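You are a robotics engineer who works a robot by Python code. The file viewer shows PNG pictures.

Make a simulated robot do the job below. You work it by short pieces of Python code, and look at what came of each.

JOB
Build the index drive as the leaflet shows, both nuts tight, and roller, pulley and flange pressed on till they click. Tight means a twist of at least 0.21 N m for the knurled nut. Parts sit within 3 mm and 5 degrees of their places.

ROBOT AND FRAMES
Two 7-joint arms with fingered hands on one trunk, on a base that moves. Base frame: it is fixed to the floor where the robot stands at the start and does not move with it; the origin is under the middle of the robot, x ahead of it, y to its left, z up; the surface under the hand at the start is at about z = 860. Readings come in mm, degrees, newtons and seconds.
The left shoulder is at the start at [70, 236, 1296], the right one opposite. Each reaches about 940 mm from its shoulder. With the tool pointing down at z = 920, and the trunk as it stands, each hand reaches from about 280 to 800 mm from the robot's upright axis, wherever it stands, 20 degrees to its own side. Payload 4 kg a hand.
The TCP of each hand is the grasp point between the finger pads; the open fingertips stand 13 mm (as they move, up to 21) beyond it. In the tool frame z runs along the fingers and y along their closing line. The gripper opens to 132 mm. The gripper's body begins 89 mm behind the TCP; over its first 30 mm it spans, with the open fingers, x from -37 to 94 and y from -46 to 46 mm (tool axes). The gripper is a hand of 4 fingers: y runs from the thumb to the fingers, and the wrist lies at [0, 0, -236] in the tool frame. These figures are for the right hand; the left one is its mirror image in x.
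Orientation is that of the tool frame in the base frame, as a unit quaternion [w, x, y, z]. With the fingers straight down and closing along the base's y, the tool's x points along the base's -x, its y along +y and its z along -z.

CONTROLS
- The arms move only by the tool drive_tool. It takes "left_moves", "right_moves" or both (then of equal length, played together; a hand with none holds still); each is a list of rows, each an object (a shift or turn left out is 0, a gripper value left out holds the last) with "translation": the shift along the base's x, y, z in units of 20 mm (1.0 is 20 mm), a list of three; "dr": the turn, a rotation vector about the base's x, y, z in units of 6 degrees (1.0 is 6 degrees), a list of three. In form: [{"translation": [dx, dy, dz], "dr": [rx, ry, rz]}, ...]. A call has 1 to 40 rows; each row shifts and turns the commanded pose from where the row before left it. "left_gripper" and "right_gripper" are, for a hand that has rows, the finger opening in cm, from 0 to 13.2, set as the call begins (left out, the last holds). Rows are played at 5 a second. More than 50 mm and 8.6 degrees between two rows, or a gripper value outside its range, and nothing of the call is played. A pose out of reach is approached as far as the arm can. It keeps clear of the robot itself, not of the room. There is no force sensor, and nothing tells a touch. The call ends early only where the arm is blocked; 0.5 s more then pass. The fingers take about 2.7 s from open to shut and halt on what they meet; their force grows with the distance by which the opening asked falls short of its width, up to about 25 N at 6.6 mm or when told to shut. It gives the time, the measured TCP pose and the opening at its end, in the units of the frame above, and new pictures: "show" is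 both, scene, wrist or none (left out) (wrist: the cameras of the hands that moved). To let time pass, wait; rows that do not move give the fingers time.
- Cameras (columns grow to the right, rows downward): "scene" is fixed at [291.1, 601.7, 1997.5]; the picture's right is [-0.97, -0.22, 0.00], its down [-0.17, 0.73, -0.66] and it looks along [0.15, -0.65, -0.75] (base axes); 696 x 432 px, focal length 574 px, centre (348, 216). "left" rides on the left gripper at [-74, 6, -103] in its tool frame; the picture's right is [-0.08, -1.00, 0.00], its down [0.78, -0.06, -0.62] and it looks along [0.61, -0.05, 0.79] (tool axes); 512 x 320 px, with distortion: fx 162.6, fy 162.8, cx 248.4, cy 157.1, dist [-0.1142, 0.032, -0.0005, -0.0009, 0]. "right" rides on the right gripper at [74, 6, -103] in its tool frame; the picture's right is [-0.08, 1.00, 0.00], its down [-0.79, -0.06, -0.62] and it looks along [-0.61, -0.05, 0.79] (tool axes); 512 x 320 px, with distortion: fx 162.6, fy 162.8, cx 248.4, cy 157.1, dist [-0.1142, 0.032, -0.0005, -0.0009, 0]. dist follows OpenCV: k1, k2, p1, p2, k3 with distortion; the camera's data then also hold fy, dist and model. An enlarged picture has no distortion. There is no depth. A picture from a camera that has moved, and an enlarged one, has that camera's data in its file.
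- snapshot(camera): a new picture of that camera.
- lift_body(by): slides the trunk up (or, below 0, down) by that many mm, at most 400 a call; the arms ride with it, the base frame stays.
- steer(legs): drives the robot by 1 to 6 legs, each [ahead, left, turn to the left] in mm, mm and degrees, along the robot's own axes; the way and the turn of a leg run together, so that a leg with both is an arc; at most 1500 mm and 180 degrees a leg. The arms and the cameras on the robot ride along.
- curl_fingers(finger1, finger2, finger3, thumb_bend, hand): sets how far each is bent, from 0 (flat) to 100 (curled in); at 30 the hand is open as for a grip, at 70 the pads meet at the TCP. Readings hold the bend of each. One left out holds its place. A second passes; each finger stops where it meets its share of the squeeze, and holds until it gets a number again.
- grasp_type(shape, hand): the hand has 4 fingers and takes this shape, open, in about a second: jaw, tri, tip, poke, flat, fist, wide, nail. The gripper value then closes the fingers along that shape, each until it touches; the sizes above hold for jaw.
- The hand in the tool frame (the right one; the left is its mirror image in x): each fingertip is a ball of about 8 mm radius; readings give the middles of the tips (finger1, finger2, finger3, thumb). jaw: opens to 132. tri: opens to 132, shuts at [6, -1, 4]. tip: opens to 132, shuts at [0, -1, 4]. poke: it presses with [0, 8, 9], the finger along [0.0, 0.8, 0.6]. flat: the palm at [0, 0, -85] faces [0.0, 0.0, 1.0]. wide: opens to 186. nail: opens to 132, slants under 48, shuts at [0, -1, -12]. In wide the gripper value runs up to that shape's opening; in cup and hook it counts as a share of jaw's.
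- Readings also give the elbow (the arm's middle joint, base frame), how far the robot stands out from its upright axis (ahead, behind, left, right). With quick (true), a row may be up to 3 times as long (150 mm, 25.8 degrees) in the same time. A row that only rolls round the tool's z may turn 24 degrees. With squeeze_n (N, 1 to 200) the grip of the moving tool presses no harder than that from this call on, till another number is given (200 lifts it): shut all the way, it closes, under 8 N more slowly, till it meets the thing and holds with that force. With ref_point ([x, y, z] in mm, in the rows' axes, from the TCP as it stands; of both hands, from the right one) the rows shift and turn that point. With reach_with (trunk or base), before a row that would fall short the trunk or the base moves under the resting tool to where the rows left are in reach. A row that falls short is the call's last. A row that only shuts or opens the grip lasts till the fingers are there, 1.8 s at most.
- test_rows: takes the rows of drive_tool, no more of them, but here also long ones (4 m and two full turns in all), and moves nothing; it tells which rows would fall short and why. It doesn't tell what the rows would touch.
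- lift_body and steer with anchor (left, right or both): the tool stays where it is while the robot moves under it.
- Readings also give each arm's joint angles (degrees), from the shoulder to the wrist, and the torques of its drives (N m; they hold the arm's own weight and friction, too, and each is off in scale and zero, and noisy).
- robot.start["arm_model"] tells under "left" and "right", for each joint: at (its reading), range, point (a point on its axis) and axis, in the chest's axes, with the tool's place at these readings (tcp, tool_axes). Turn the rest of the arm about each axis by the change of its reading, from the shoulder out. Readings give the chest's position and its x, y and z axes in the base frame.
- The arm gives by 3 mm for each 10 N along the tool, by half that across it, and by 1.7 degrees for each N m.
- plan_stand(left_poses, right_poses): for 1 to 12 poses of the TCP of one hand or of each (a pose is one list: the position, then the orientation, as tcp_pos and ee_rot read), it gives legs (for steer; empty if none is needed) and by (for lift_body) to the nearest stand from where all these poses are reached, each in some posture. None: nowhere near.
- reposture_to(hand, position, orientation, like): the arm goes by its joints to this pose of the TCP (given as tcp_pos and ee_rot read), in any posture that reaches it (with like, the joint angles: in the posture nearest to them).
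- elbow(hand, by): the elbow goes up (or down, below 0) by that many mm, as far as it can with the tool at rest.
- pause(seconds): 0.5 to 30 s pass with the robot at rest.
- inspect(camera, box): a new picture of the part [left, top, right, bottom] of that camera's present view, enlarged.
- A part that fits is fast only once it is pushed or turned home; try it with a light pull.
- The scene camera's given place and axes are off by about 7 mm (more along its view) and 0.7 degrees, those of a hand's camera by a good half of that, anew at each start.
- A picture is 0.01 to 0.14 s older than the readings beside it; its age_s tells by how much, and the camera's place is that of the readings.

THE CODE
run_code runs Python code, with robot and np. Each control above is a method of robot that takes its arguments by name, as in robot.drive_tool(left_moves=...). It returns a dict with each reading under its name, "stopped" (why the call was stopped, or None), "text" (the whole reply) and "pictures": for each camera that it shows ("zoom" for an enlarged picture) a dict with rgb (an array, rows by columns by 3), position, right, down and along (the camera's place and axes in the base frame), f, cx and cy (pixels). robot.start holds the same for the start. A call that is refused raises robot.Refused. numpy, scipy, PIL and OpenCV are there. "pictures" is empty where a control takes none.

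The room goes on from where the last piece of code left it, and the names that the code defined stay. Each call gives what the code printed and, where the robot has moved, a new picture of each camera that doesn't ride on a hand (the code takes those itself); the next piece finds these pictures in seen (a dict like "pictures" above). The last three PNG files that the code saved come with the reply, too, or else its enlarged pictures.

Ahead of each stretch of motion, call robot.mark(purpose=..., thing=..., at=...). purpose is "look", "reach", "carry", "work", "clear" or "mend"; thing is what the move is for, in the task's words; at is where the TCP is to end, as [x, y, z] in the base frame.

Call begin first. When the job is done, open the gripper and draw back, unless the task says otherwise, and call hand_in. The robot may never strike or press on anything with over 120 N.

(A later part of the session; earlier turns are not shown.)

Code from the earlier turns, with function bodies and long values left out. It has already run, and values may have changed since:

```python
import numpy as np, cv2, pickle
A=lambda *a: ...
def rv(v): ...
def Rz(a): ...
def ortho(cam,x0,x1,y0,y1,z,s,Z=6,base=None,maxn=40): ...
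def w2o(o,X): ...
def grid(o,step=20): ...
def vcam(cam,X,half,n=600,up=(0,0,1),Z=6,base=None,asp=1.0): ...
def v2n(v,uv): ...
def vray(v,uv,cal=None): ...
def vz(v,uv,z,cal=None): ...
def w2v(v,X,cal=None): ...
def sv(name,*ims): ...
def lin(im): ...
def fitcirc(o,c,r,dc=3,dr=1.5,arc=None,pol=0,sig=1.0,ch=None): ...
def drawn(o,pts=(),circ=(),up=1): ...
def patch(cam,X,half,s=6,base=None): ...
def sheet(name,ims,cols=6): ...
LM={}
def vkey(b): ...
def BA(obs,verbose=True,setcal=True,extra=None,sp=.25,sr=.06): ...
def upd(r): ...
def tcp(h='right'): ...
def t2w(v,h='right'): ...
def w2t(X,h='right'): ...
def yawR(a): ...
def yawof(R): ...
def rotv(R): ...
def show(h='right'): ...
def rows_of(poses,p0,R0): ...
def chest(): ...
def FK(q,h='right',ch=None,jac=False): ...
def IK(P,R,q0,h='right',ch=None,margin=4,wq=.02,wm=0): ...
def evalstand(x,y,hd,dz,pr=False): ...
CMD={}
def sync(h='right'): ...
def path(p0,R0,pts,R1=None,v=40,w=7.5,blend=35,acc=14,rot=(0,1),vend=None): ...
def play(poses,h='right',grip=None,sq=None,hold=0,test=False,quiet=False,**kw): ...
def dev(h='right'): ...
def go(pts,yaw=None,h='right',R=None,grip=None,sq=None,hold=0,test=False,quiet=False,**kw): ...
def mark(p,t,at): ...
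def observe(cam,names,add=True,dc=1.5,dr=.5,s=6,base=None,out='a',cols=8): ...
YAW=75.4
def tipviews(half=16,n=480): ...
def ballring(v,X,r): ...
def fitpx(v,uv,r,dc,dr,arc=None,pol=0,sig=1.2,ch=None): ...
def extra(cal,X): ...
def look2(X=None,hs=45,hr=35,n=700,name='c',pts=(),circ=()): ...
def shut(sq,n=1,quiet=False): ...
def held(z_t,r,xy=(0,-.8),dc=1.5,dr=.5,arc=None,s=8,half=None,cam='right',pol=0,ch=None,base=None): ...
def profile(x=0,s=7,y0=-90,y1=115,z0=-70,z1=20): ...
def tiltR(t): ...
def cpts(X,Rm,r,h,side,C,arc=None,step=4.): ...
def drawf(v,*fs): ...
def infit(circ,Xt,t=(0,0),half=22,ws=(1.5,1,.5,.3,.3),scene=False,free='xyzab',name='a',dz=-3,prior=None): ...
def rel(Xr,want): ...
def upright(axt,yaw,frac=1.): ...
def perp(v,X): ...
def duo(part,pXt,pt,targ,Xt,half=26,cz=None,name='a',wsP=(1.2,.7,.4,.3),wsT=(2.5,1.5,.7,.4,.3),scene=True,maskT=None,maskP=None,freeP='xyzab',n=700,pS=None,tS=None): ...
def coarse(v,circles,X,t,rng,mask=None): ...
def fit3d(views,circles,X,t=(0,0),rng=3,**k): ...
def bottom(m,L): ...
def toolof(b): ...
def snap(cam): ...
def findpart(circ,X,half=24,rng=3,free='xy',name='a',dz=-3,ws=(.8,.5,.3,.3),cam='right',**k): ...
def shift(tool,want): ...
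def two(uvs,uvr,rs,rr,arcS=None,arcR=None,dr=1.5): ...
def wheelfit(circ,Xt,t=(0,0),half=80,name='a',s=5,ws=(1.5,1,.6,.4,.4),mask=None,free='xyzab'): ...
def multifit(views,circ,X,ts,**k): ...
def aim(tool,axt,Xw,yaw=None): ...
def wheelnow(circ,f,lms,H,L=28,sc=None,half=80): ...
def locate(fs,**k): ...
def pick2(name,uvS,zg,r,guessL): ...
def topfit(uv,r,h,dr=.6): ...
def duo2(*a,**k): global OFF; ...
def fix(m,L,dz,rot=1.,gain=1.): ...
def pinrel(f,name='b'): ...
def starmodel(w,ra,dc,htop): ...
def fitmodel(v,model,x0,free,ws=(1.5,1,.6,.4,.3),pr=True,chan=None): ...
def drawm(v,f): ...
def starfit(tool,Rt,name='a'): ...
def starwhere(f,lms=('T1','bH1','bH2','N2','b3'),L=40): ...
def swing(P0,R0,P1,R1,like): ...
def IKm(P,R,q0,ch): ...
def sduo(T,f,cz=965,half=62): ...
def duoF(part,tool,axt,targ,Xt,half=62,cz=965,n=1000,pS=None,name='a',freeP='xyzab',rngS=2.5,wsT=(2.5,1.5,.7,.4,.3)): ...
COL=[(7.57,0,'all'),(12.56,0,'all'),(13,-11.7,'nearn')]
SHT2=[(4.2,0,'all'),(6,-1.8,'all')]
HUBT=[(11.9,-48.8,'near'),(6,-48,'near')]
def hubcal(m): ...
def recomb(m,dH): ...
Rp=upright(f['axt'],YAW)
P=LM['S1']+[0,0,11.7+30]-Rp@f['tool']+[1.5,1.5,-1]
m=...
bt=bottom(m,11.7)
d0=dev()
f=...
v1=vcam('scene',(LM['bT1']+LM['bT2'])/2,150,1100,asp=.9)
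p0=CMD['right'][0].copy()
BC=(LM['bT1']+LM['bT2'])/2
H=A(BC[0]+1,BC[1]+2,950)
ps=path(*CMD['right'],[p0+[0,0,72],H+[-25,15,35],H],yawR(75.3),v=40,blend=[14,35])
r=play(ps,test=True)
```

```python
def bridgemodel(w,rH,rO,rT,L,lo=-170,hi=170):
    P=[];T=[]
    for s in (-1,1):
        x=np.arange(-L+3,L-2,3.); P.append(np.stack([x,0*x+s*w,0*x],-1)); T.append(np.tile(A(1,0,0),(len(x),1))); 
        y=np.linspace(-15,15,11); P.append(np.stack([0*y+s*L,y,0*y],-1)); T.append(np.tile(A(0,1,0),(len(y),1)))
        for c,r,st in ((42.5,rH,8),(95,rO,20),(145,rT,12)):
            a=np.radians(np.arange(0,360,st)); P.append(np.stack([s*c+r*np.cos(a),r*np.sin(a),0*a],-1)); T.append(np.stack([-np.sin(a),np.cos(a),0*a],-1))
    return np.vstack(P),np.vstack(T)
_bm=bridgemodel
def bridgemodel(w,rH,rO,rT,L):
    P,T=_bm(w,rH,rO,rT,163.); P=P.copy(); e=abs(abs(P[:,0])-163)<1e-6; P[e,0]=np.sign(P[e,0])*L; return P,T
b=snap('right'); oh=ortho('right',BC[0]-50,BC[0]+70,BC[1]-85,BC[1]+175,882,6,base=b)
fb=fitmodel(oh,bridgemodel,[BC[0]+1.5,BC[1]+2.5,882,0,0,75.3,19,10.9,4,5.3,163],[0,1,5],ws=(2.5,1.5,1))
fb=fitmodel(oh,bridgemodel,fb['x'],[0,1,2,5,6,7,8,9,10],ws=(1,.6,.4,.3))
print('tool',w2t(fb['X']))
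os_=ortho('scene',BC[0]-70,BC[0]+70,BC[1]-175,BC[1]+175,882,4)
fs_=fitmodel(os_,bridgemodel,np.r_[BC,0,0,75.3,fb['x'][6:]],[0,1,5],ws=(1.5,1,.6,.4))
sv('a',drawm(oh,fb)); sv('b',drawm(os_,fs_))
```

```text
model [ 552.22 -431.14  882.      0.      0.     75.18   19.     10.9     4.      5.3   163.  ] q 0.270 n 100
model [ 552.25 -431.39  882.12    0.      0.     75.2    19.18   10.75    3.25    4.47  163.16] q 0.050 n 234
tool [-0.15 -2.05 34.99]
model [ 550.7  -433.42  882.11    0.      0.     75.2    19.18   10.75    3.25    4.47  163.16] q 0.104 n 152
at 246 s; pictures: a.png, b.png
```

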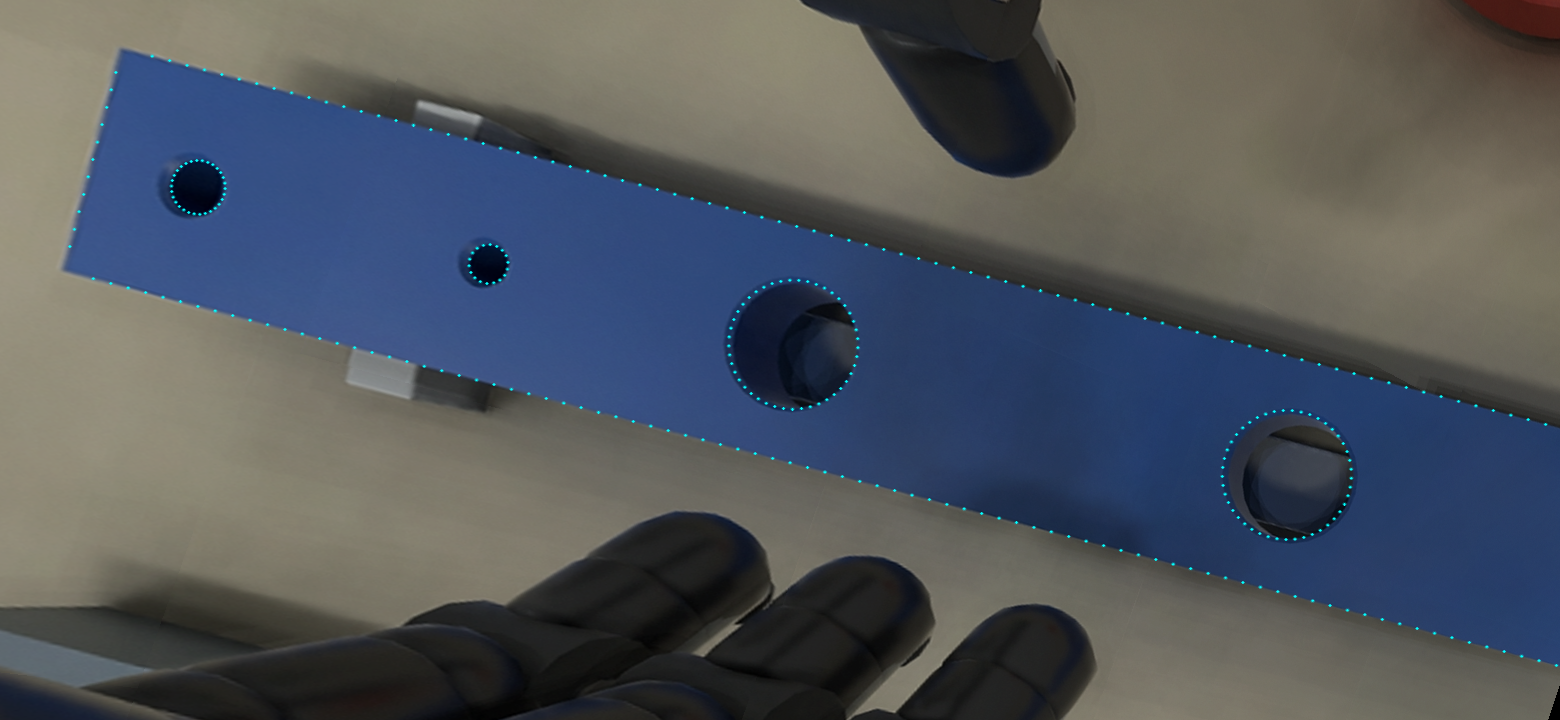

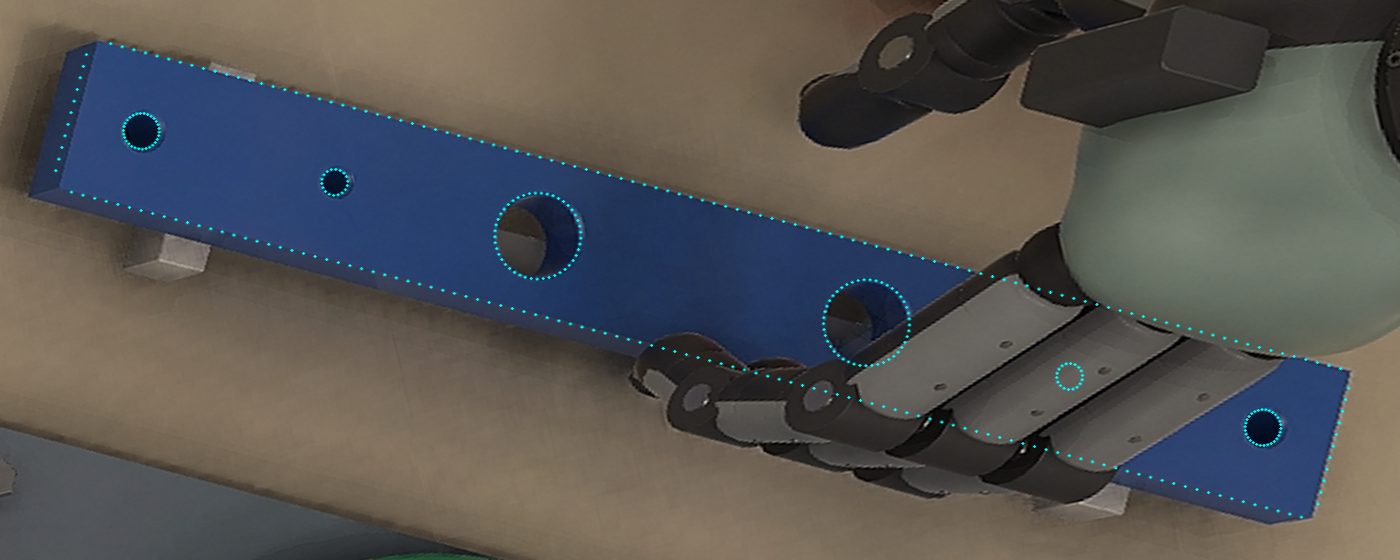

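```python
BRX=fb['x'][6:].copy()
def brhand(x0=None,free=(0,1,2,3,4,5),ws=(2,1.2,.7,.4,.3),name='a',pr=True):
    b=snap('right'); R=tcp()[1]
    X=t2w(brhand.tool); Rb=R@brhand.Rt
    t=np.degrees(Rb[:2,2]); yw=np.degrees(np.arctan2(Rb[1,0],Rb[0,0]))
    o=ortho('right',X[0]-50,X[0]+70,X[1]-75,X[1]+175,X[2],6,base=b)
    fb=fitmodel(o,bridgemodel,np.r_[X,t,yw,BRX],list(free),ws=ws,pr=pr); fb['o']=o
    fb['tool']=w2t(fb['X']); fb['Rt']=R.T@fb['R']
    print('   in tool',fb['tool'],'turn in tool',rotv(fb['Rt']@brhand.R0.T)); sv(name,drawm(o,fb)); return fb
brhand.R0=tcp()[1].T@fb['R']; brhand.Rt=brhand.R0.copy()
tl=w2t(fb['X'])
d=shift(tl,(0,-1.1)); p=CMD['right'][0]+d
go([p+[0,0,-12],A(p[0],p[1],879.7)],v=12,acc=6,blend=8,hold=1)
brhand.tool=A(0,-1.1,-.3); fb=brhand()
```

```text
t 247.8 right [ 550.8 -432.3  879.8] yaw 75.30 z-axis [0. 0.] grip 53.3 jaw stop None
   tips [[23.6, 35.3, 5.2], [0.1, 35.4, 4.6], [-23.1, 35.1, 5.4], [0.0, -35.4, 4.1]] bend [54.0, 54.0, 54.0, 54.0]
   q [80.8, 49.5, -119.7, 84.2, -52.8, -2.4, -45.8] tau [16.05, 0.56, 6.96, 0.79, 0.0, -0.07, -0.07] elbow [343.1, -522.4, 1365.1]
   dev [-1.74 -1.23  0.1  -0.   -0.   -0.  ]
model [ 551.7  -431.14  881.46   -0.31    0.13   75.16   19.18   10.75    3.25    4.47  163.16] q 0.063 n 205
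   in tool [-0.5  -1.31 -0.55] turn in tool [0.32 0.05 0.02]
at 248 s; pictures: scene, a.png
```

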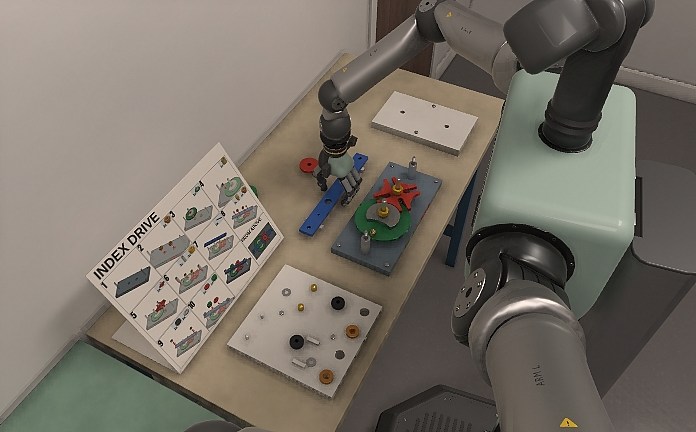

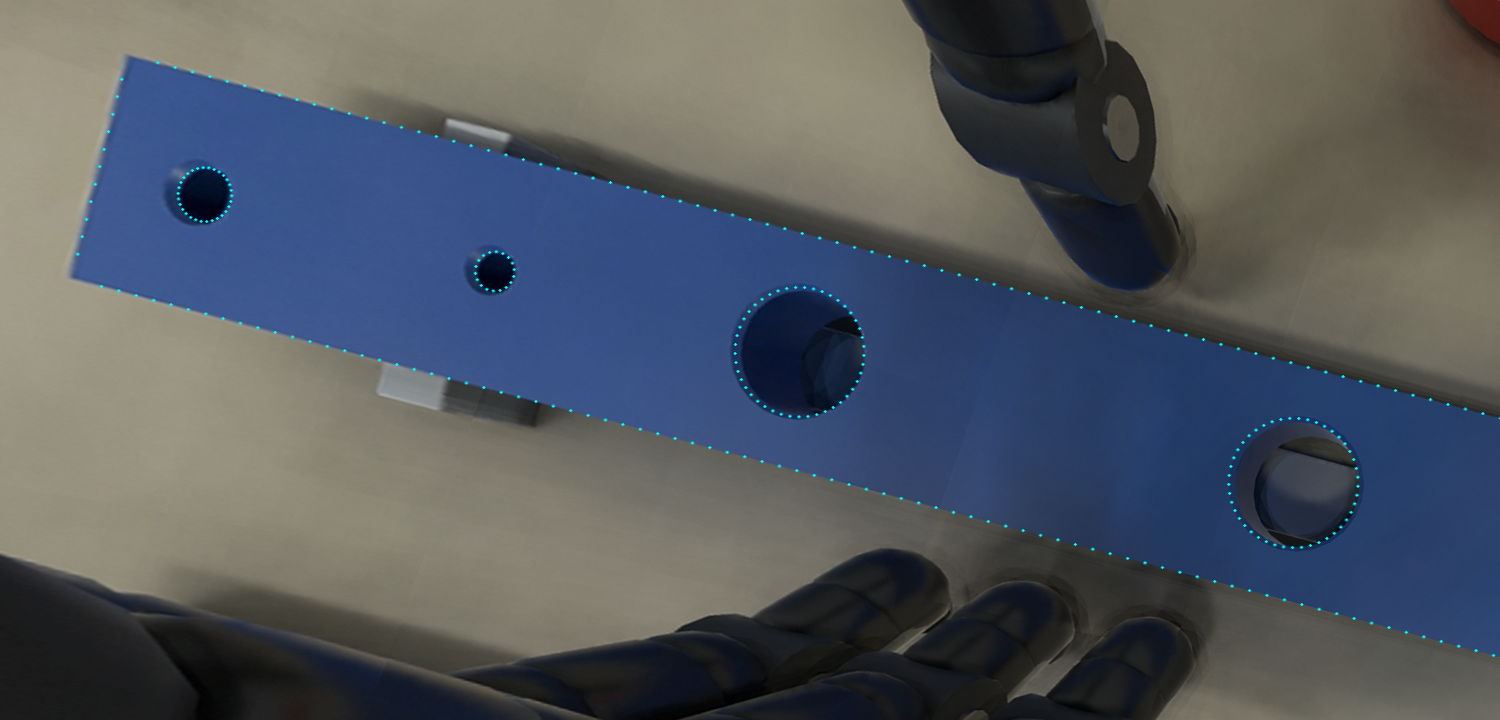

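```python
shut(18,4)
p=CMD['right'][0].copy()
mark('carry','bridge',[396,-392,942])
play([(p+[0,0,z],CMD['right'][1]) for z in (1.5,3.2,5.2,9,15,21,25,25)])
brhand.tool=fb['tool']; fb=brhand(ws=(3,2,1.2,.7,.4,.3))
a,b=look2(hs=150,hr=70)
```

```text
t 249.8 right [ 551.  -432.1  879.6] yaw 75.21 z-axis [0. 0.] grip 32.7 jaw stop None
   tips [[22.7, 24.3, 5.1], [-0.6, 24.1, 5.2], [-22.7, 24.5, 4.6], [0.8, -27.1, 3.3]] bend [61.0, 61.0, 61.0, 60.0]
   q [80.8, 49.5, -119.7, 84.2, -52.8, -2.4, -45.8] tau [15.86, -0.03, 6.72, 0.95, -0.3, 0.28, -0.01] elbow [343.1, -522.4, 1365.1]
   dev [-1.54 -1.03 -0.1  -0.   -0.   -0.09]
t 251.5 right [ 551.1 -431.1  905.6] yaw 75.21 z-axis [0. 0.] grip 32.6 jaw stop None
   tips [[22.7, 24.3, 5.1], [-0.8, 23.6, 6.8], [-22.7, 24.5, 4.6], [0.8, -27.1, 3.3]] bend [61.0, 60.0, 61.0, 60.0]
   q [83.6, 51.3, -118.7, 87.5, -55.9, -2.6, -44.9] tau [18.55, 0.71, 8.52, 1.5, -0.1, -0.03, -0.01] elbow [336.5, -535.3, 1379.3]
   dev [-1.44 -0.03  0.9  -0.   -0.   -0.09]
model [ 551.76 -430.21  906.57   -1.32    0.31   75.17   19.18   10.75    3.25    4.47  163.16] q 0.065 n 208
   in tool [-0.49 -1.17 -0.24] turn in tool [ 1.44 -0.01  0.04]
at 252 s; pictures: scene, a.png, c.png
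```

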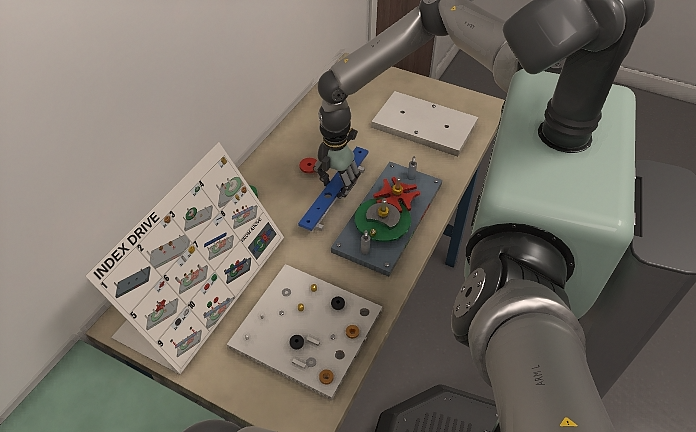

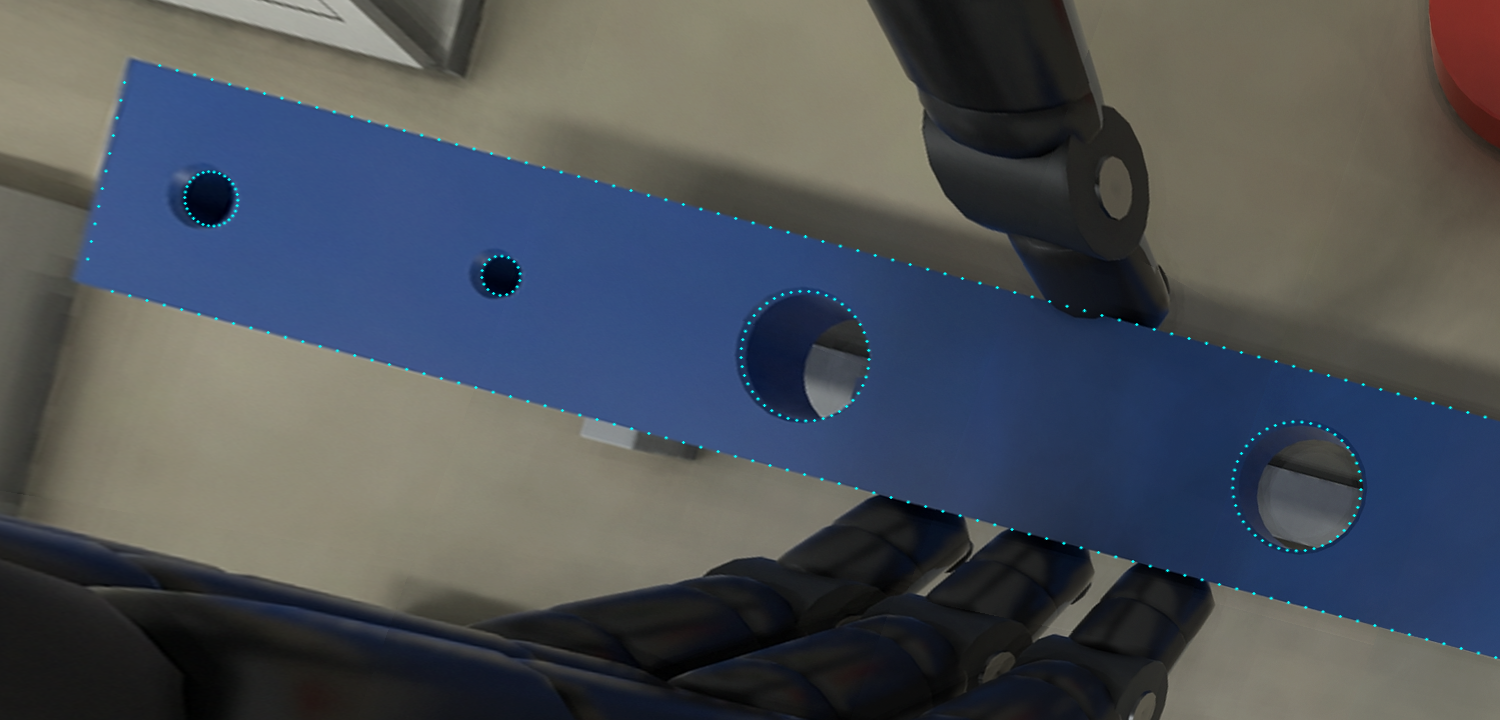

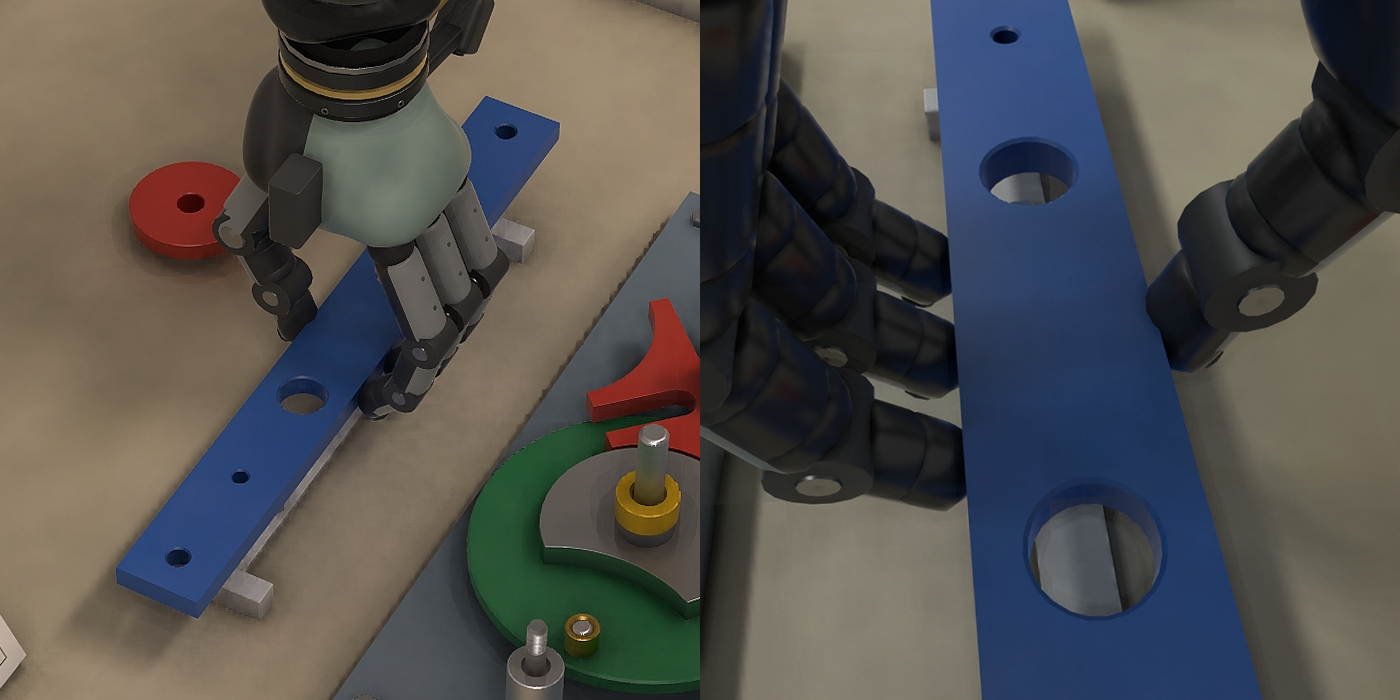

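```python
TC=(LM['T1']+LM['T2'])/2; TA=np.degrees(np.arctan2(*(LM['T1']-LM['T2'])[[1,0]])); print(TC,TA)
brhand.tool=fb['tool']; brhand.Rt=fb['Rt']
Rp=Rz(TA)@fb['Rt'].T
P=A(TC[0],TC[1],985)-Rp@fb['tool']+[1.5,2,-1]
p0=CMD['right'][0]
ps=path(*CMD['right'],[p0+[-8,2,92],P+[25,-7,10],P],Rp,v=30,acc=9,blend=[45,20])
print(np.round([p for p,R in ps]))
r=play(ps,test=True)
if 'every row' in r['text']:
    mark('carry','bridge',P)
    play(ps,hold=1)
    fb=brhand(); 
    os_=ortho('scene',TC[0]-70,TC[0]+70,TC[1]-185,TC[1]+205,985,4)
    fs_=fitmodel(os_,bridgemodel,np.r_[TC[:2],985,fb['x'][3:]],[0,1,5],ws=(3,2,1.5,1,.6,.4)); sv('b',drawm(os_,fs_))
    a,b=look2(TC,hs=150,hr=90)
```

```text
[ 396.13 -392.42  956.53] 75.20531368095902
[[ 552. -431.  909.]
 [ 551. -431.  921.]
 [ 549. -430.  940.]
 [ 546. -429.  967.]
 [ 531. -426.  988.]
 [ 507. -419.  996.]
 [ 481. -413.  995.]
 [ 455. -406.  995.]
 [ 430. -400.  993.]
 [ 411. -395.  989.]
 [ 400. -392.  985.]
 [ 396. -391.  984.]]
12 every row is in reach
right fingertips at the last pose, as now bent (base frame): [[366.0, -406.0, 980.0], [372.0, -384.0, 979.0], [378.0, -362.0, 980.0], [421.0, -397.0, 981.0]]
t 254.8 right [ 394.5 -389.5  984.1] yaw 75.21 z-axis [-1.47  0.6 ] grip 32.6 jaw stop None
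   tips [[22.7, 24.3, 5.1], [-0.8, 23.6, 6.8], [-22.7, 24.5, 4.6], [0.8, -27.1, 3.3]] bend [61.0, 60.0, 61.0, 60.0]
   q [91.4, 71.6, -118.7, 126.0, -67.6, -13.9, -30.0] tau [11.18, -2.01, 8.17, 2.58, -0.22, -0.09, 0.02] elbow [230.7, -589.8, 1411.8]
   dev [-1.87  1.1   0.31  0.14  0.05 -0.11]
model [ 395.82 -389.21  983.89    0.89   -0.29   75.18   19.18   10.75    3.25    4.47  163.16] q 0.053 n 200
   in tool [-0.31 -1.18 -0.33] turn in tool [0.59 0.03 0.05]
model [ 395.68 -391.9   985.      0.89   -0.29   75.2    19.18   10.75    3.25    4.47  163.16] q 0.153 n 124
at 255 s; pictures: scene, a.png, b.png, c.png
```

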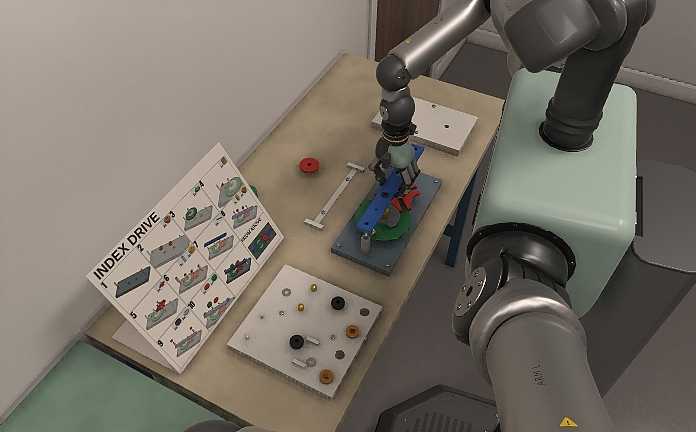

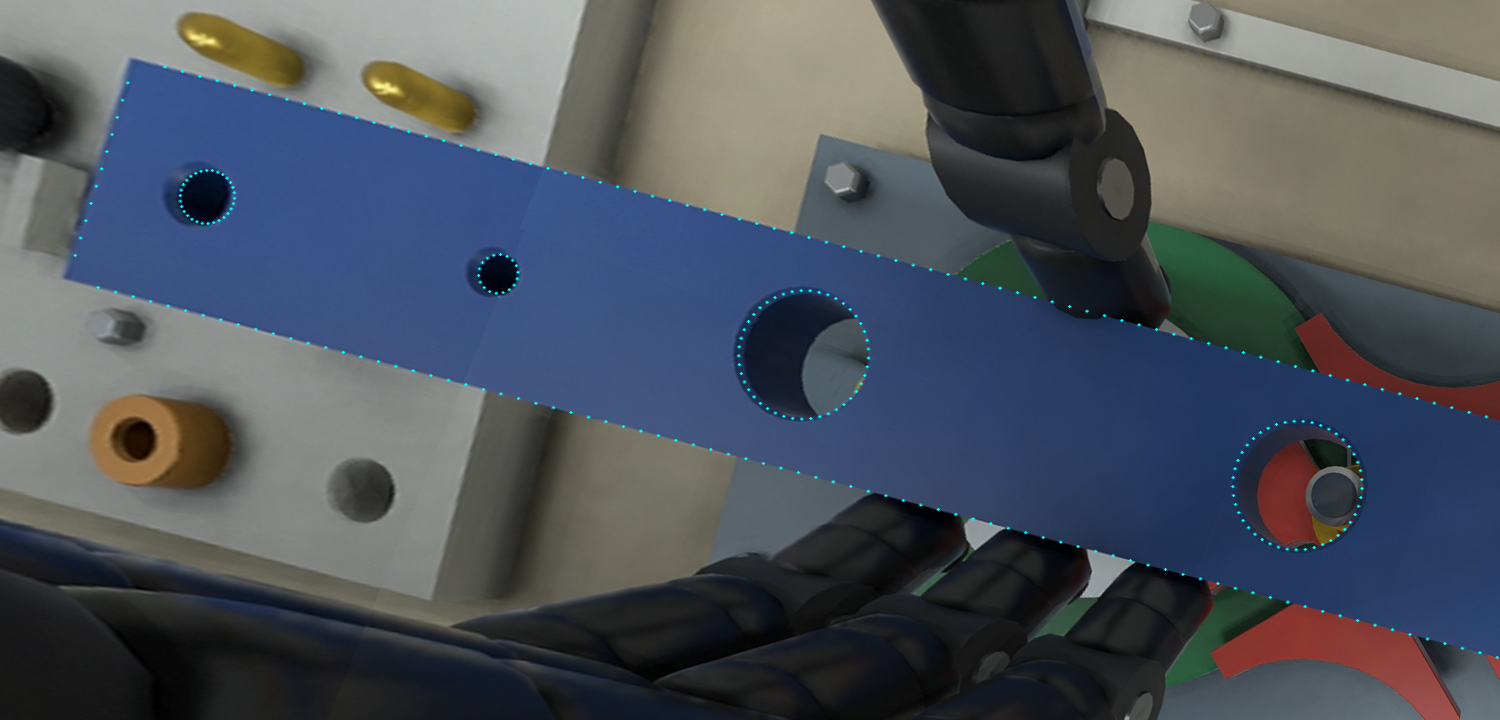

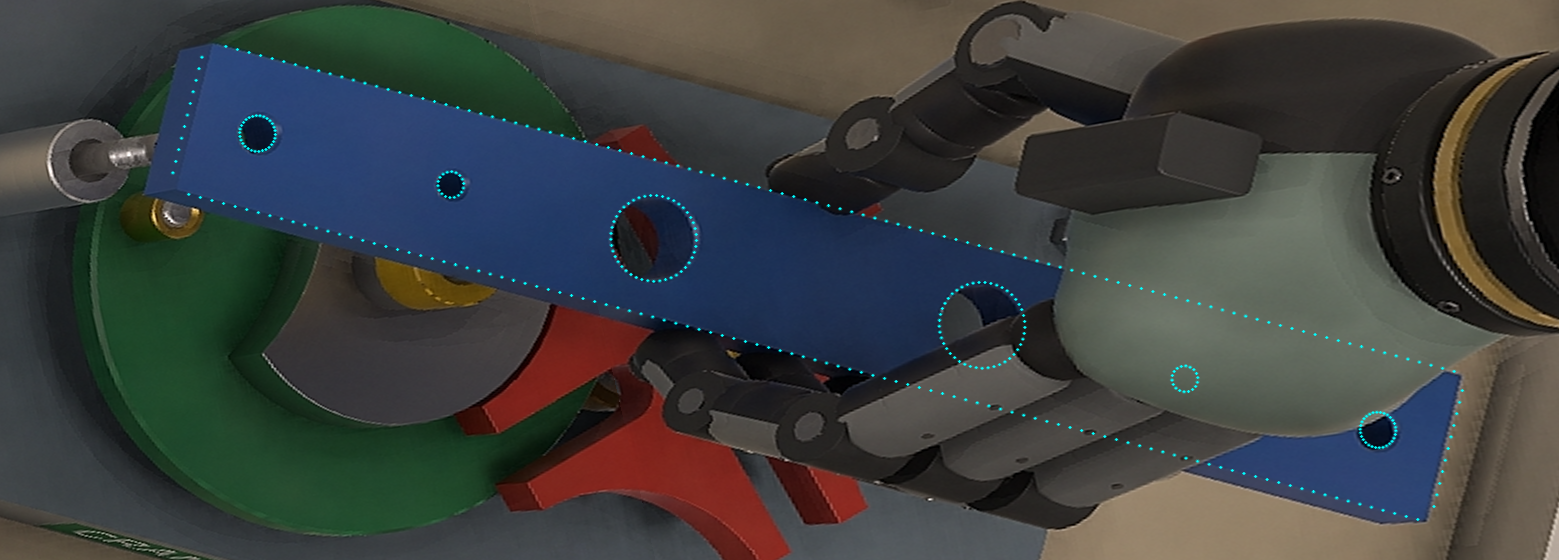

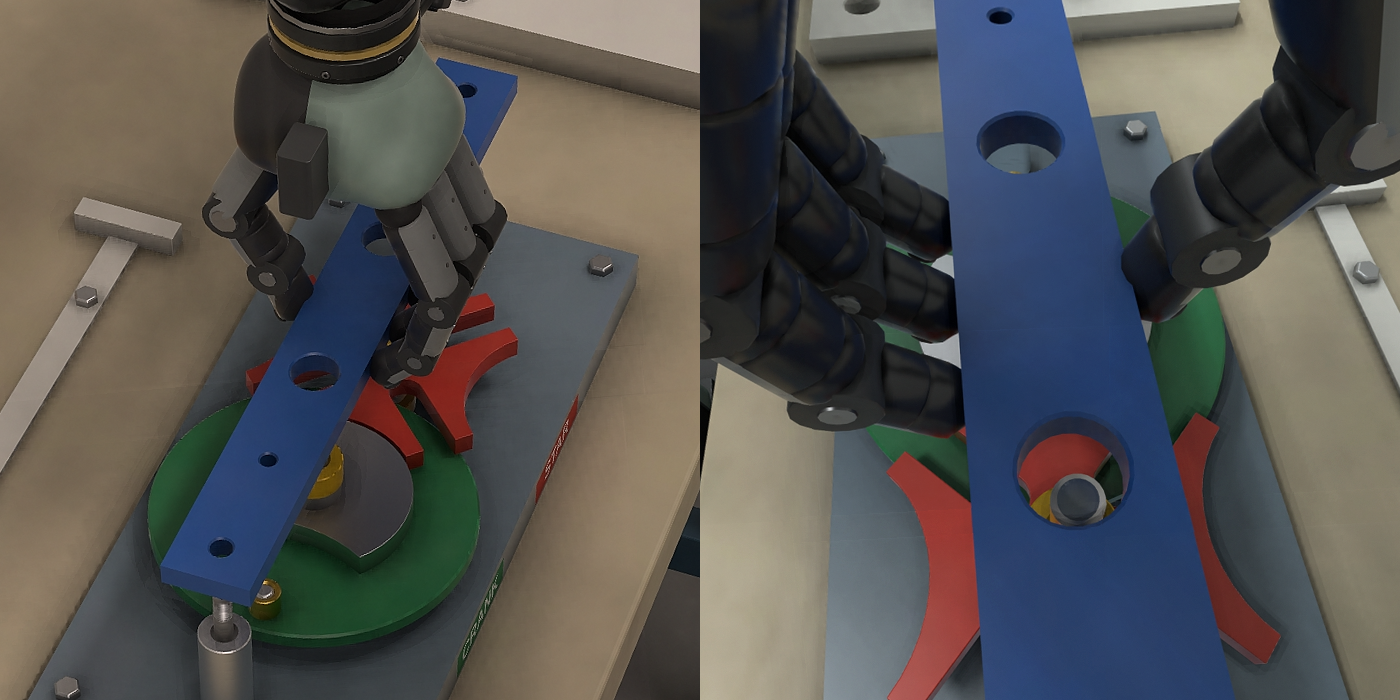

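```python
p=CMD['right'][0]+[0.6,-1.3,-17.5]
mark('carry','bridge',p+[0,0,-25])
go(p,R=rv([-0.1,-0.4,0])@CMD['right'][1],v=5,acc=4,hold=1)
fb=brhand()
def brscene(z,name='b'):
    os_=ortho('scene',TC[0]-70,TC[0]+70,TC[1]-185,TC[1]+205,z,5)
    fs_=fitmodel(os_,holesmodel,np.r_[TC[:2],z,0,0,TA,BRX],[0,1,5],ws=(2,1.5,1,.6,.4)); fs_['o']=os_; sv(name,drawm(os_,fs_)); return fs_
def holesmodel(w,rH,rO,rT,L):
    P,T=_bm(w,rH,rO,rT,163.); k=(abs(abs(P[:,0])-163)>1e-6); P=P.copy(); e=abs(abs(P[:,1])-w)<1e-6; P[e,2]=1.0; return P[k],T[k]
fs_=brscene(968.3)
v1=vcam('scene',LM['S1'],20,600); s1=fit3d([v1],SHT2,LM['S1'],free='xy',rng=3,ws=(.8,.4,.3)); h1=fit3d([v1],[(11.3,0,'all')],LM['S1']+[0,0,1],free='xy',rng=3,ws=(.8,.4,.3),rfree=(0,))
b=snap('right'); ims=[drawf(v1,s1,h1)]
for s in (1,-1):
    X=fb['X']+fb['R'][:,0]*42.5*s
    v=vcam('right',X,20,600,base=b); hh=fit3d([v],[(11.3,0,'all')],X+[0,0,.5],free='xy',rng=2,ws=(.8,.4,.3),rfree=(0,)); ss=fit3d([v],SHT2,X,free='xy',rng=4,ws=(.8,.4,.3)); ims.append(drawf(v,hh,ss))
sv('c',*ims)
```

```text
t 256.1 right [ 396.7 -391.2  967. ] yaw 75.30 z-axis [-1.03  0.22] grip 32.6 jaw stop None
   tips [[22.7, 24.3, 5.1], [-0.8, 23.6, 6.8], [-22.7, 24.5, 4.6], [0.8, -27.1, 3.3]] bend [61.0, 60.0, 61.0, 60.0]
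   q [89.0, 70.8, -119.3, 124.2, -64.9, -16.1, -31.4] tau [10.09, -0.32, 7.37, 2.65, 0.06, -0.15, -0.01] elbow [236.0, -585.8, 1403.6]
   dev [-0.27  0.7   0.71 -0.14  0.01 -0.02]
model [ 397.66 -391.71  968.5     0.41    0.11   75.27   19.18   10.75    3.25    4.47  163.16] q 0.063 n 211
   in tool [-0.36 -1.19 -0.25] turn in tool [ 0.6  -0.07  0.04]
model [ 397.08 -393.15  968.3     0.      0.     75.3    19.18   10.75    3.25    4.47  163.16] q 0.100 n 130
fit [ 407.44 -350.04  968.  ] lean [0. 0.] r [4.2 6. ] h [ 0.  -1.8] q 0.128 n 132
fit [ 407.69 -352.29  969.  ] lean [0. 0.] r [11.] h [0.] q 0.065 n 77
fit [ 408.33 -350.72  968.85] lean [0. 0.] r [11.09] h [0.] q 0.034 n 83
fit [ 407.82 -350.64  968.35] lean [0. 0.] r [4.2 6. ] h [ 0.  -1.8] q 0.063 n 150
fit [ 386.73 -433.    969.16] lean [0. 0.] r [10.87] h [0.] q 0.076 n 76
fit [ 386.4  -433.34  968.66] lean [0. 0.] r [4.2 6. ] h [ 0.  -1.8] q 0.090 n 164
at 256 s; pictures: scene, a.png, b.png, c.png
```

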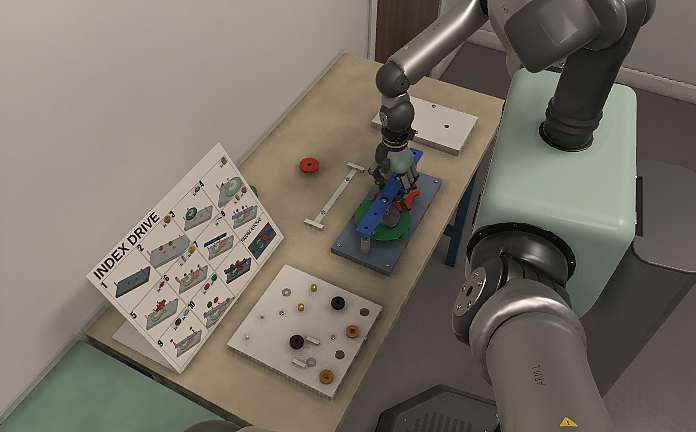

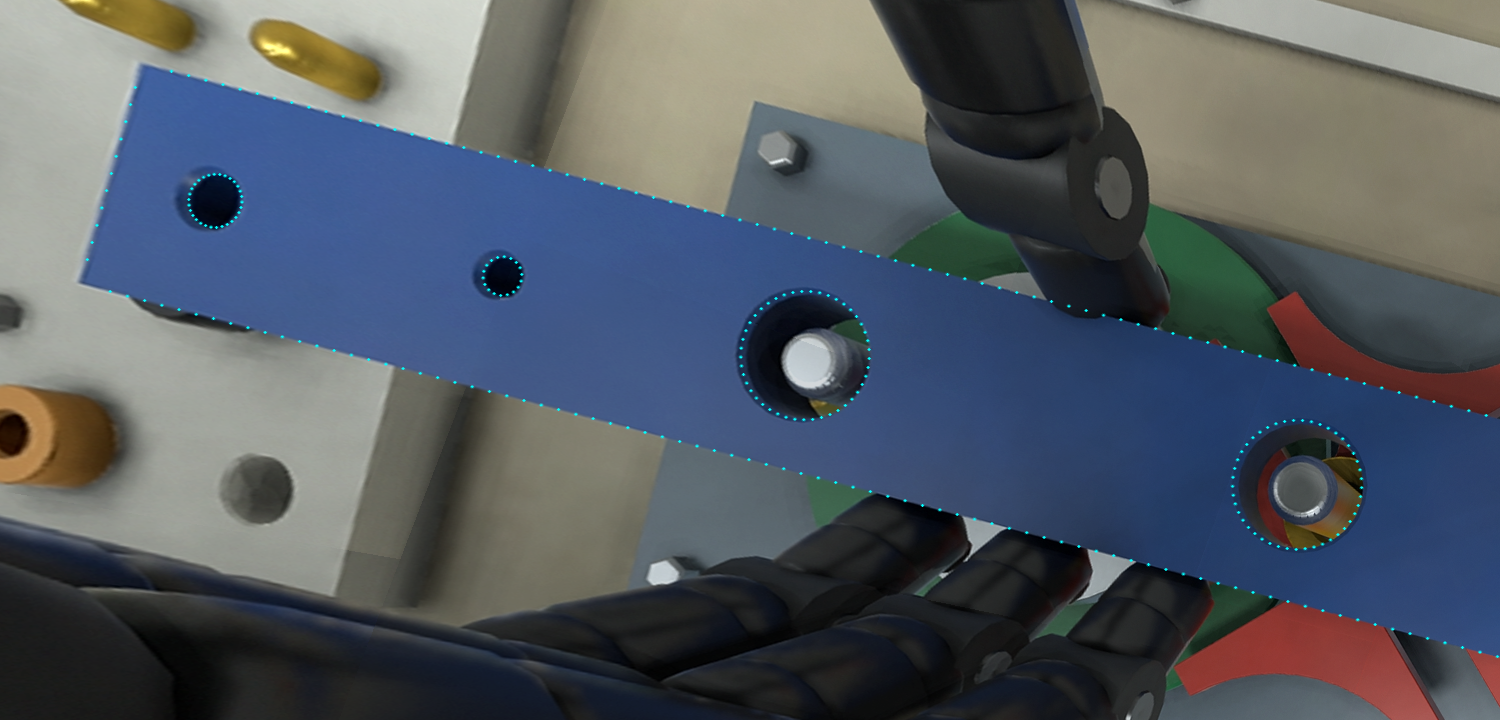

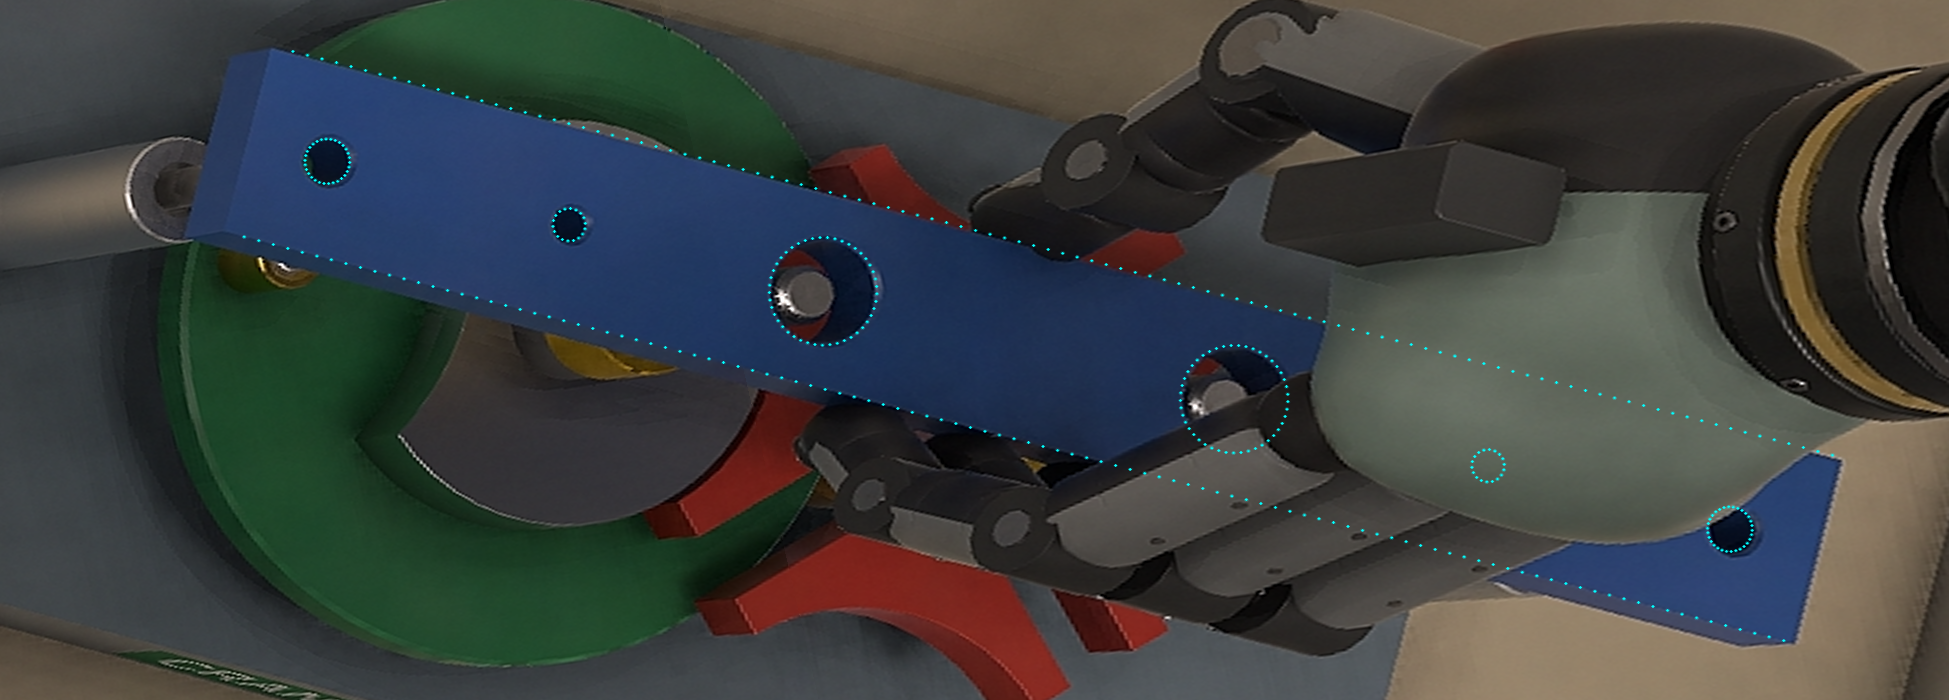

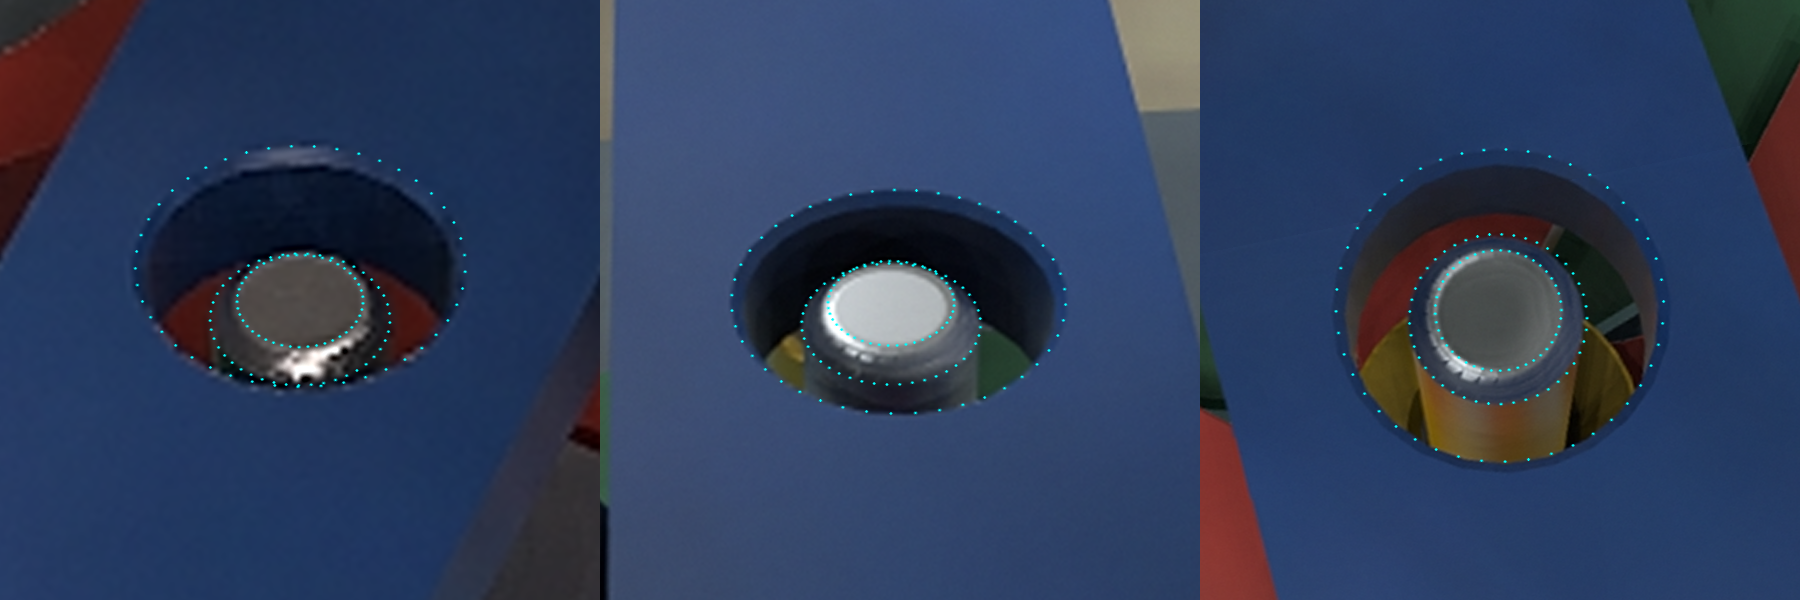

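```python
p0=CMD['right'][0]+[-0.8,0.25,0]; R=Rz(-.1)@CMD['right'][1]; d0=dev()
mark('carry','bridge',p0+[0,0,-26])
play([(p0+[0,0,-z],R) for z in (0.7,2,4,6,8,10,11,11)])
fb2=brhand(ws=(3,2,1.2,.7,.4,.3)); tw=rotv(fb2['Rt']@fb['Rt'].T); print(tw)
if dev()[2]-d0[2]<1.6 and abs(tw[1])<.5 and fb2['tool'][2]>fb['tool'][2]-1:
    go(p0+[0,0,-26.5],v=5,acc=4,hold=1)
    fb2=brhand(ws=(3,2,1.2,.7,.4,.3))
b=snap('scene'); sv('b',vcam('scene',LM['T1']+[0,0,-10],40,600,base=b),vcam('scene',LM['T2']+[0,0,-10],40,600,base=b))
```

```text
t 257.8 right [ 395.8 -390.7  956.3] yaw 75.30 z-axis [-1.03  0.22] grip 32.6 jaw stop None
   tips [[22.7, 24.3, 5.1], [-0.8, 23.6, 6.8], [-22.7, 24.5, 4.6], [0.8, -27.1, 3.3]] bend [61.0, 60.0, 61.0, 60.0]
   q [88.8, 70.0, -121.4, 123.3, -62.7, -16.8, -32.1] tau [9.88, -0.88, 7.18, 2.91, -0.03, -0.08, -0.1] elbow [239.6, -585.0, 1400.9]
   dev [-0.37  0.95  1.01 -0.14  0.01  0.08]
model [ 396.19 -390.78  956.32   -0.13    0.28   75.21   19.18   10.75    3.25    4.47  163.16] q 0.066 n 206
   in tool [-0.36 -1.15 -0.29] turn in tool [1.07 0.02 0.04]
[0.47 0.09 0.  ]
t 259.1 right [ 395.2 -391.6  942.1] yaw 75.30 z-axis [-1.03  0.22] grip 32.6 jaw stop None
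   tips [[22.7, 24.3, 5.1], [-0.8, 23.6, 6.8], [-22.7, 24.5, 4.6], [0.8, -27.1, 3.3]] bend [61.0, 60.0, 61.0, 60.0]
   q [86.7, 69.0, -121.8, 121.5, -60.3, -17.8, -33.3] tau [11.47, 0.18, 7.54, 3.3, -0.08, 0.01, -0.08] elbow [244.5, -583.3, 1397.1]
   dev [-0.97  0.05  2.31 -0.14  0.01  0.08]
model [ 395.43 -392.48  942.39    1.01   -0.11   75.23   19.18   10.75    3.25    4.47  163.16] q 0.064 n 197
   in tool [-0.11 -1.18 -0.4 ] turn in tool [ 0.03 -0.09  0.05]
at 259 s; pictures: scene, a.png, b.png
```

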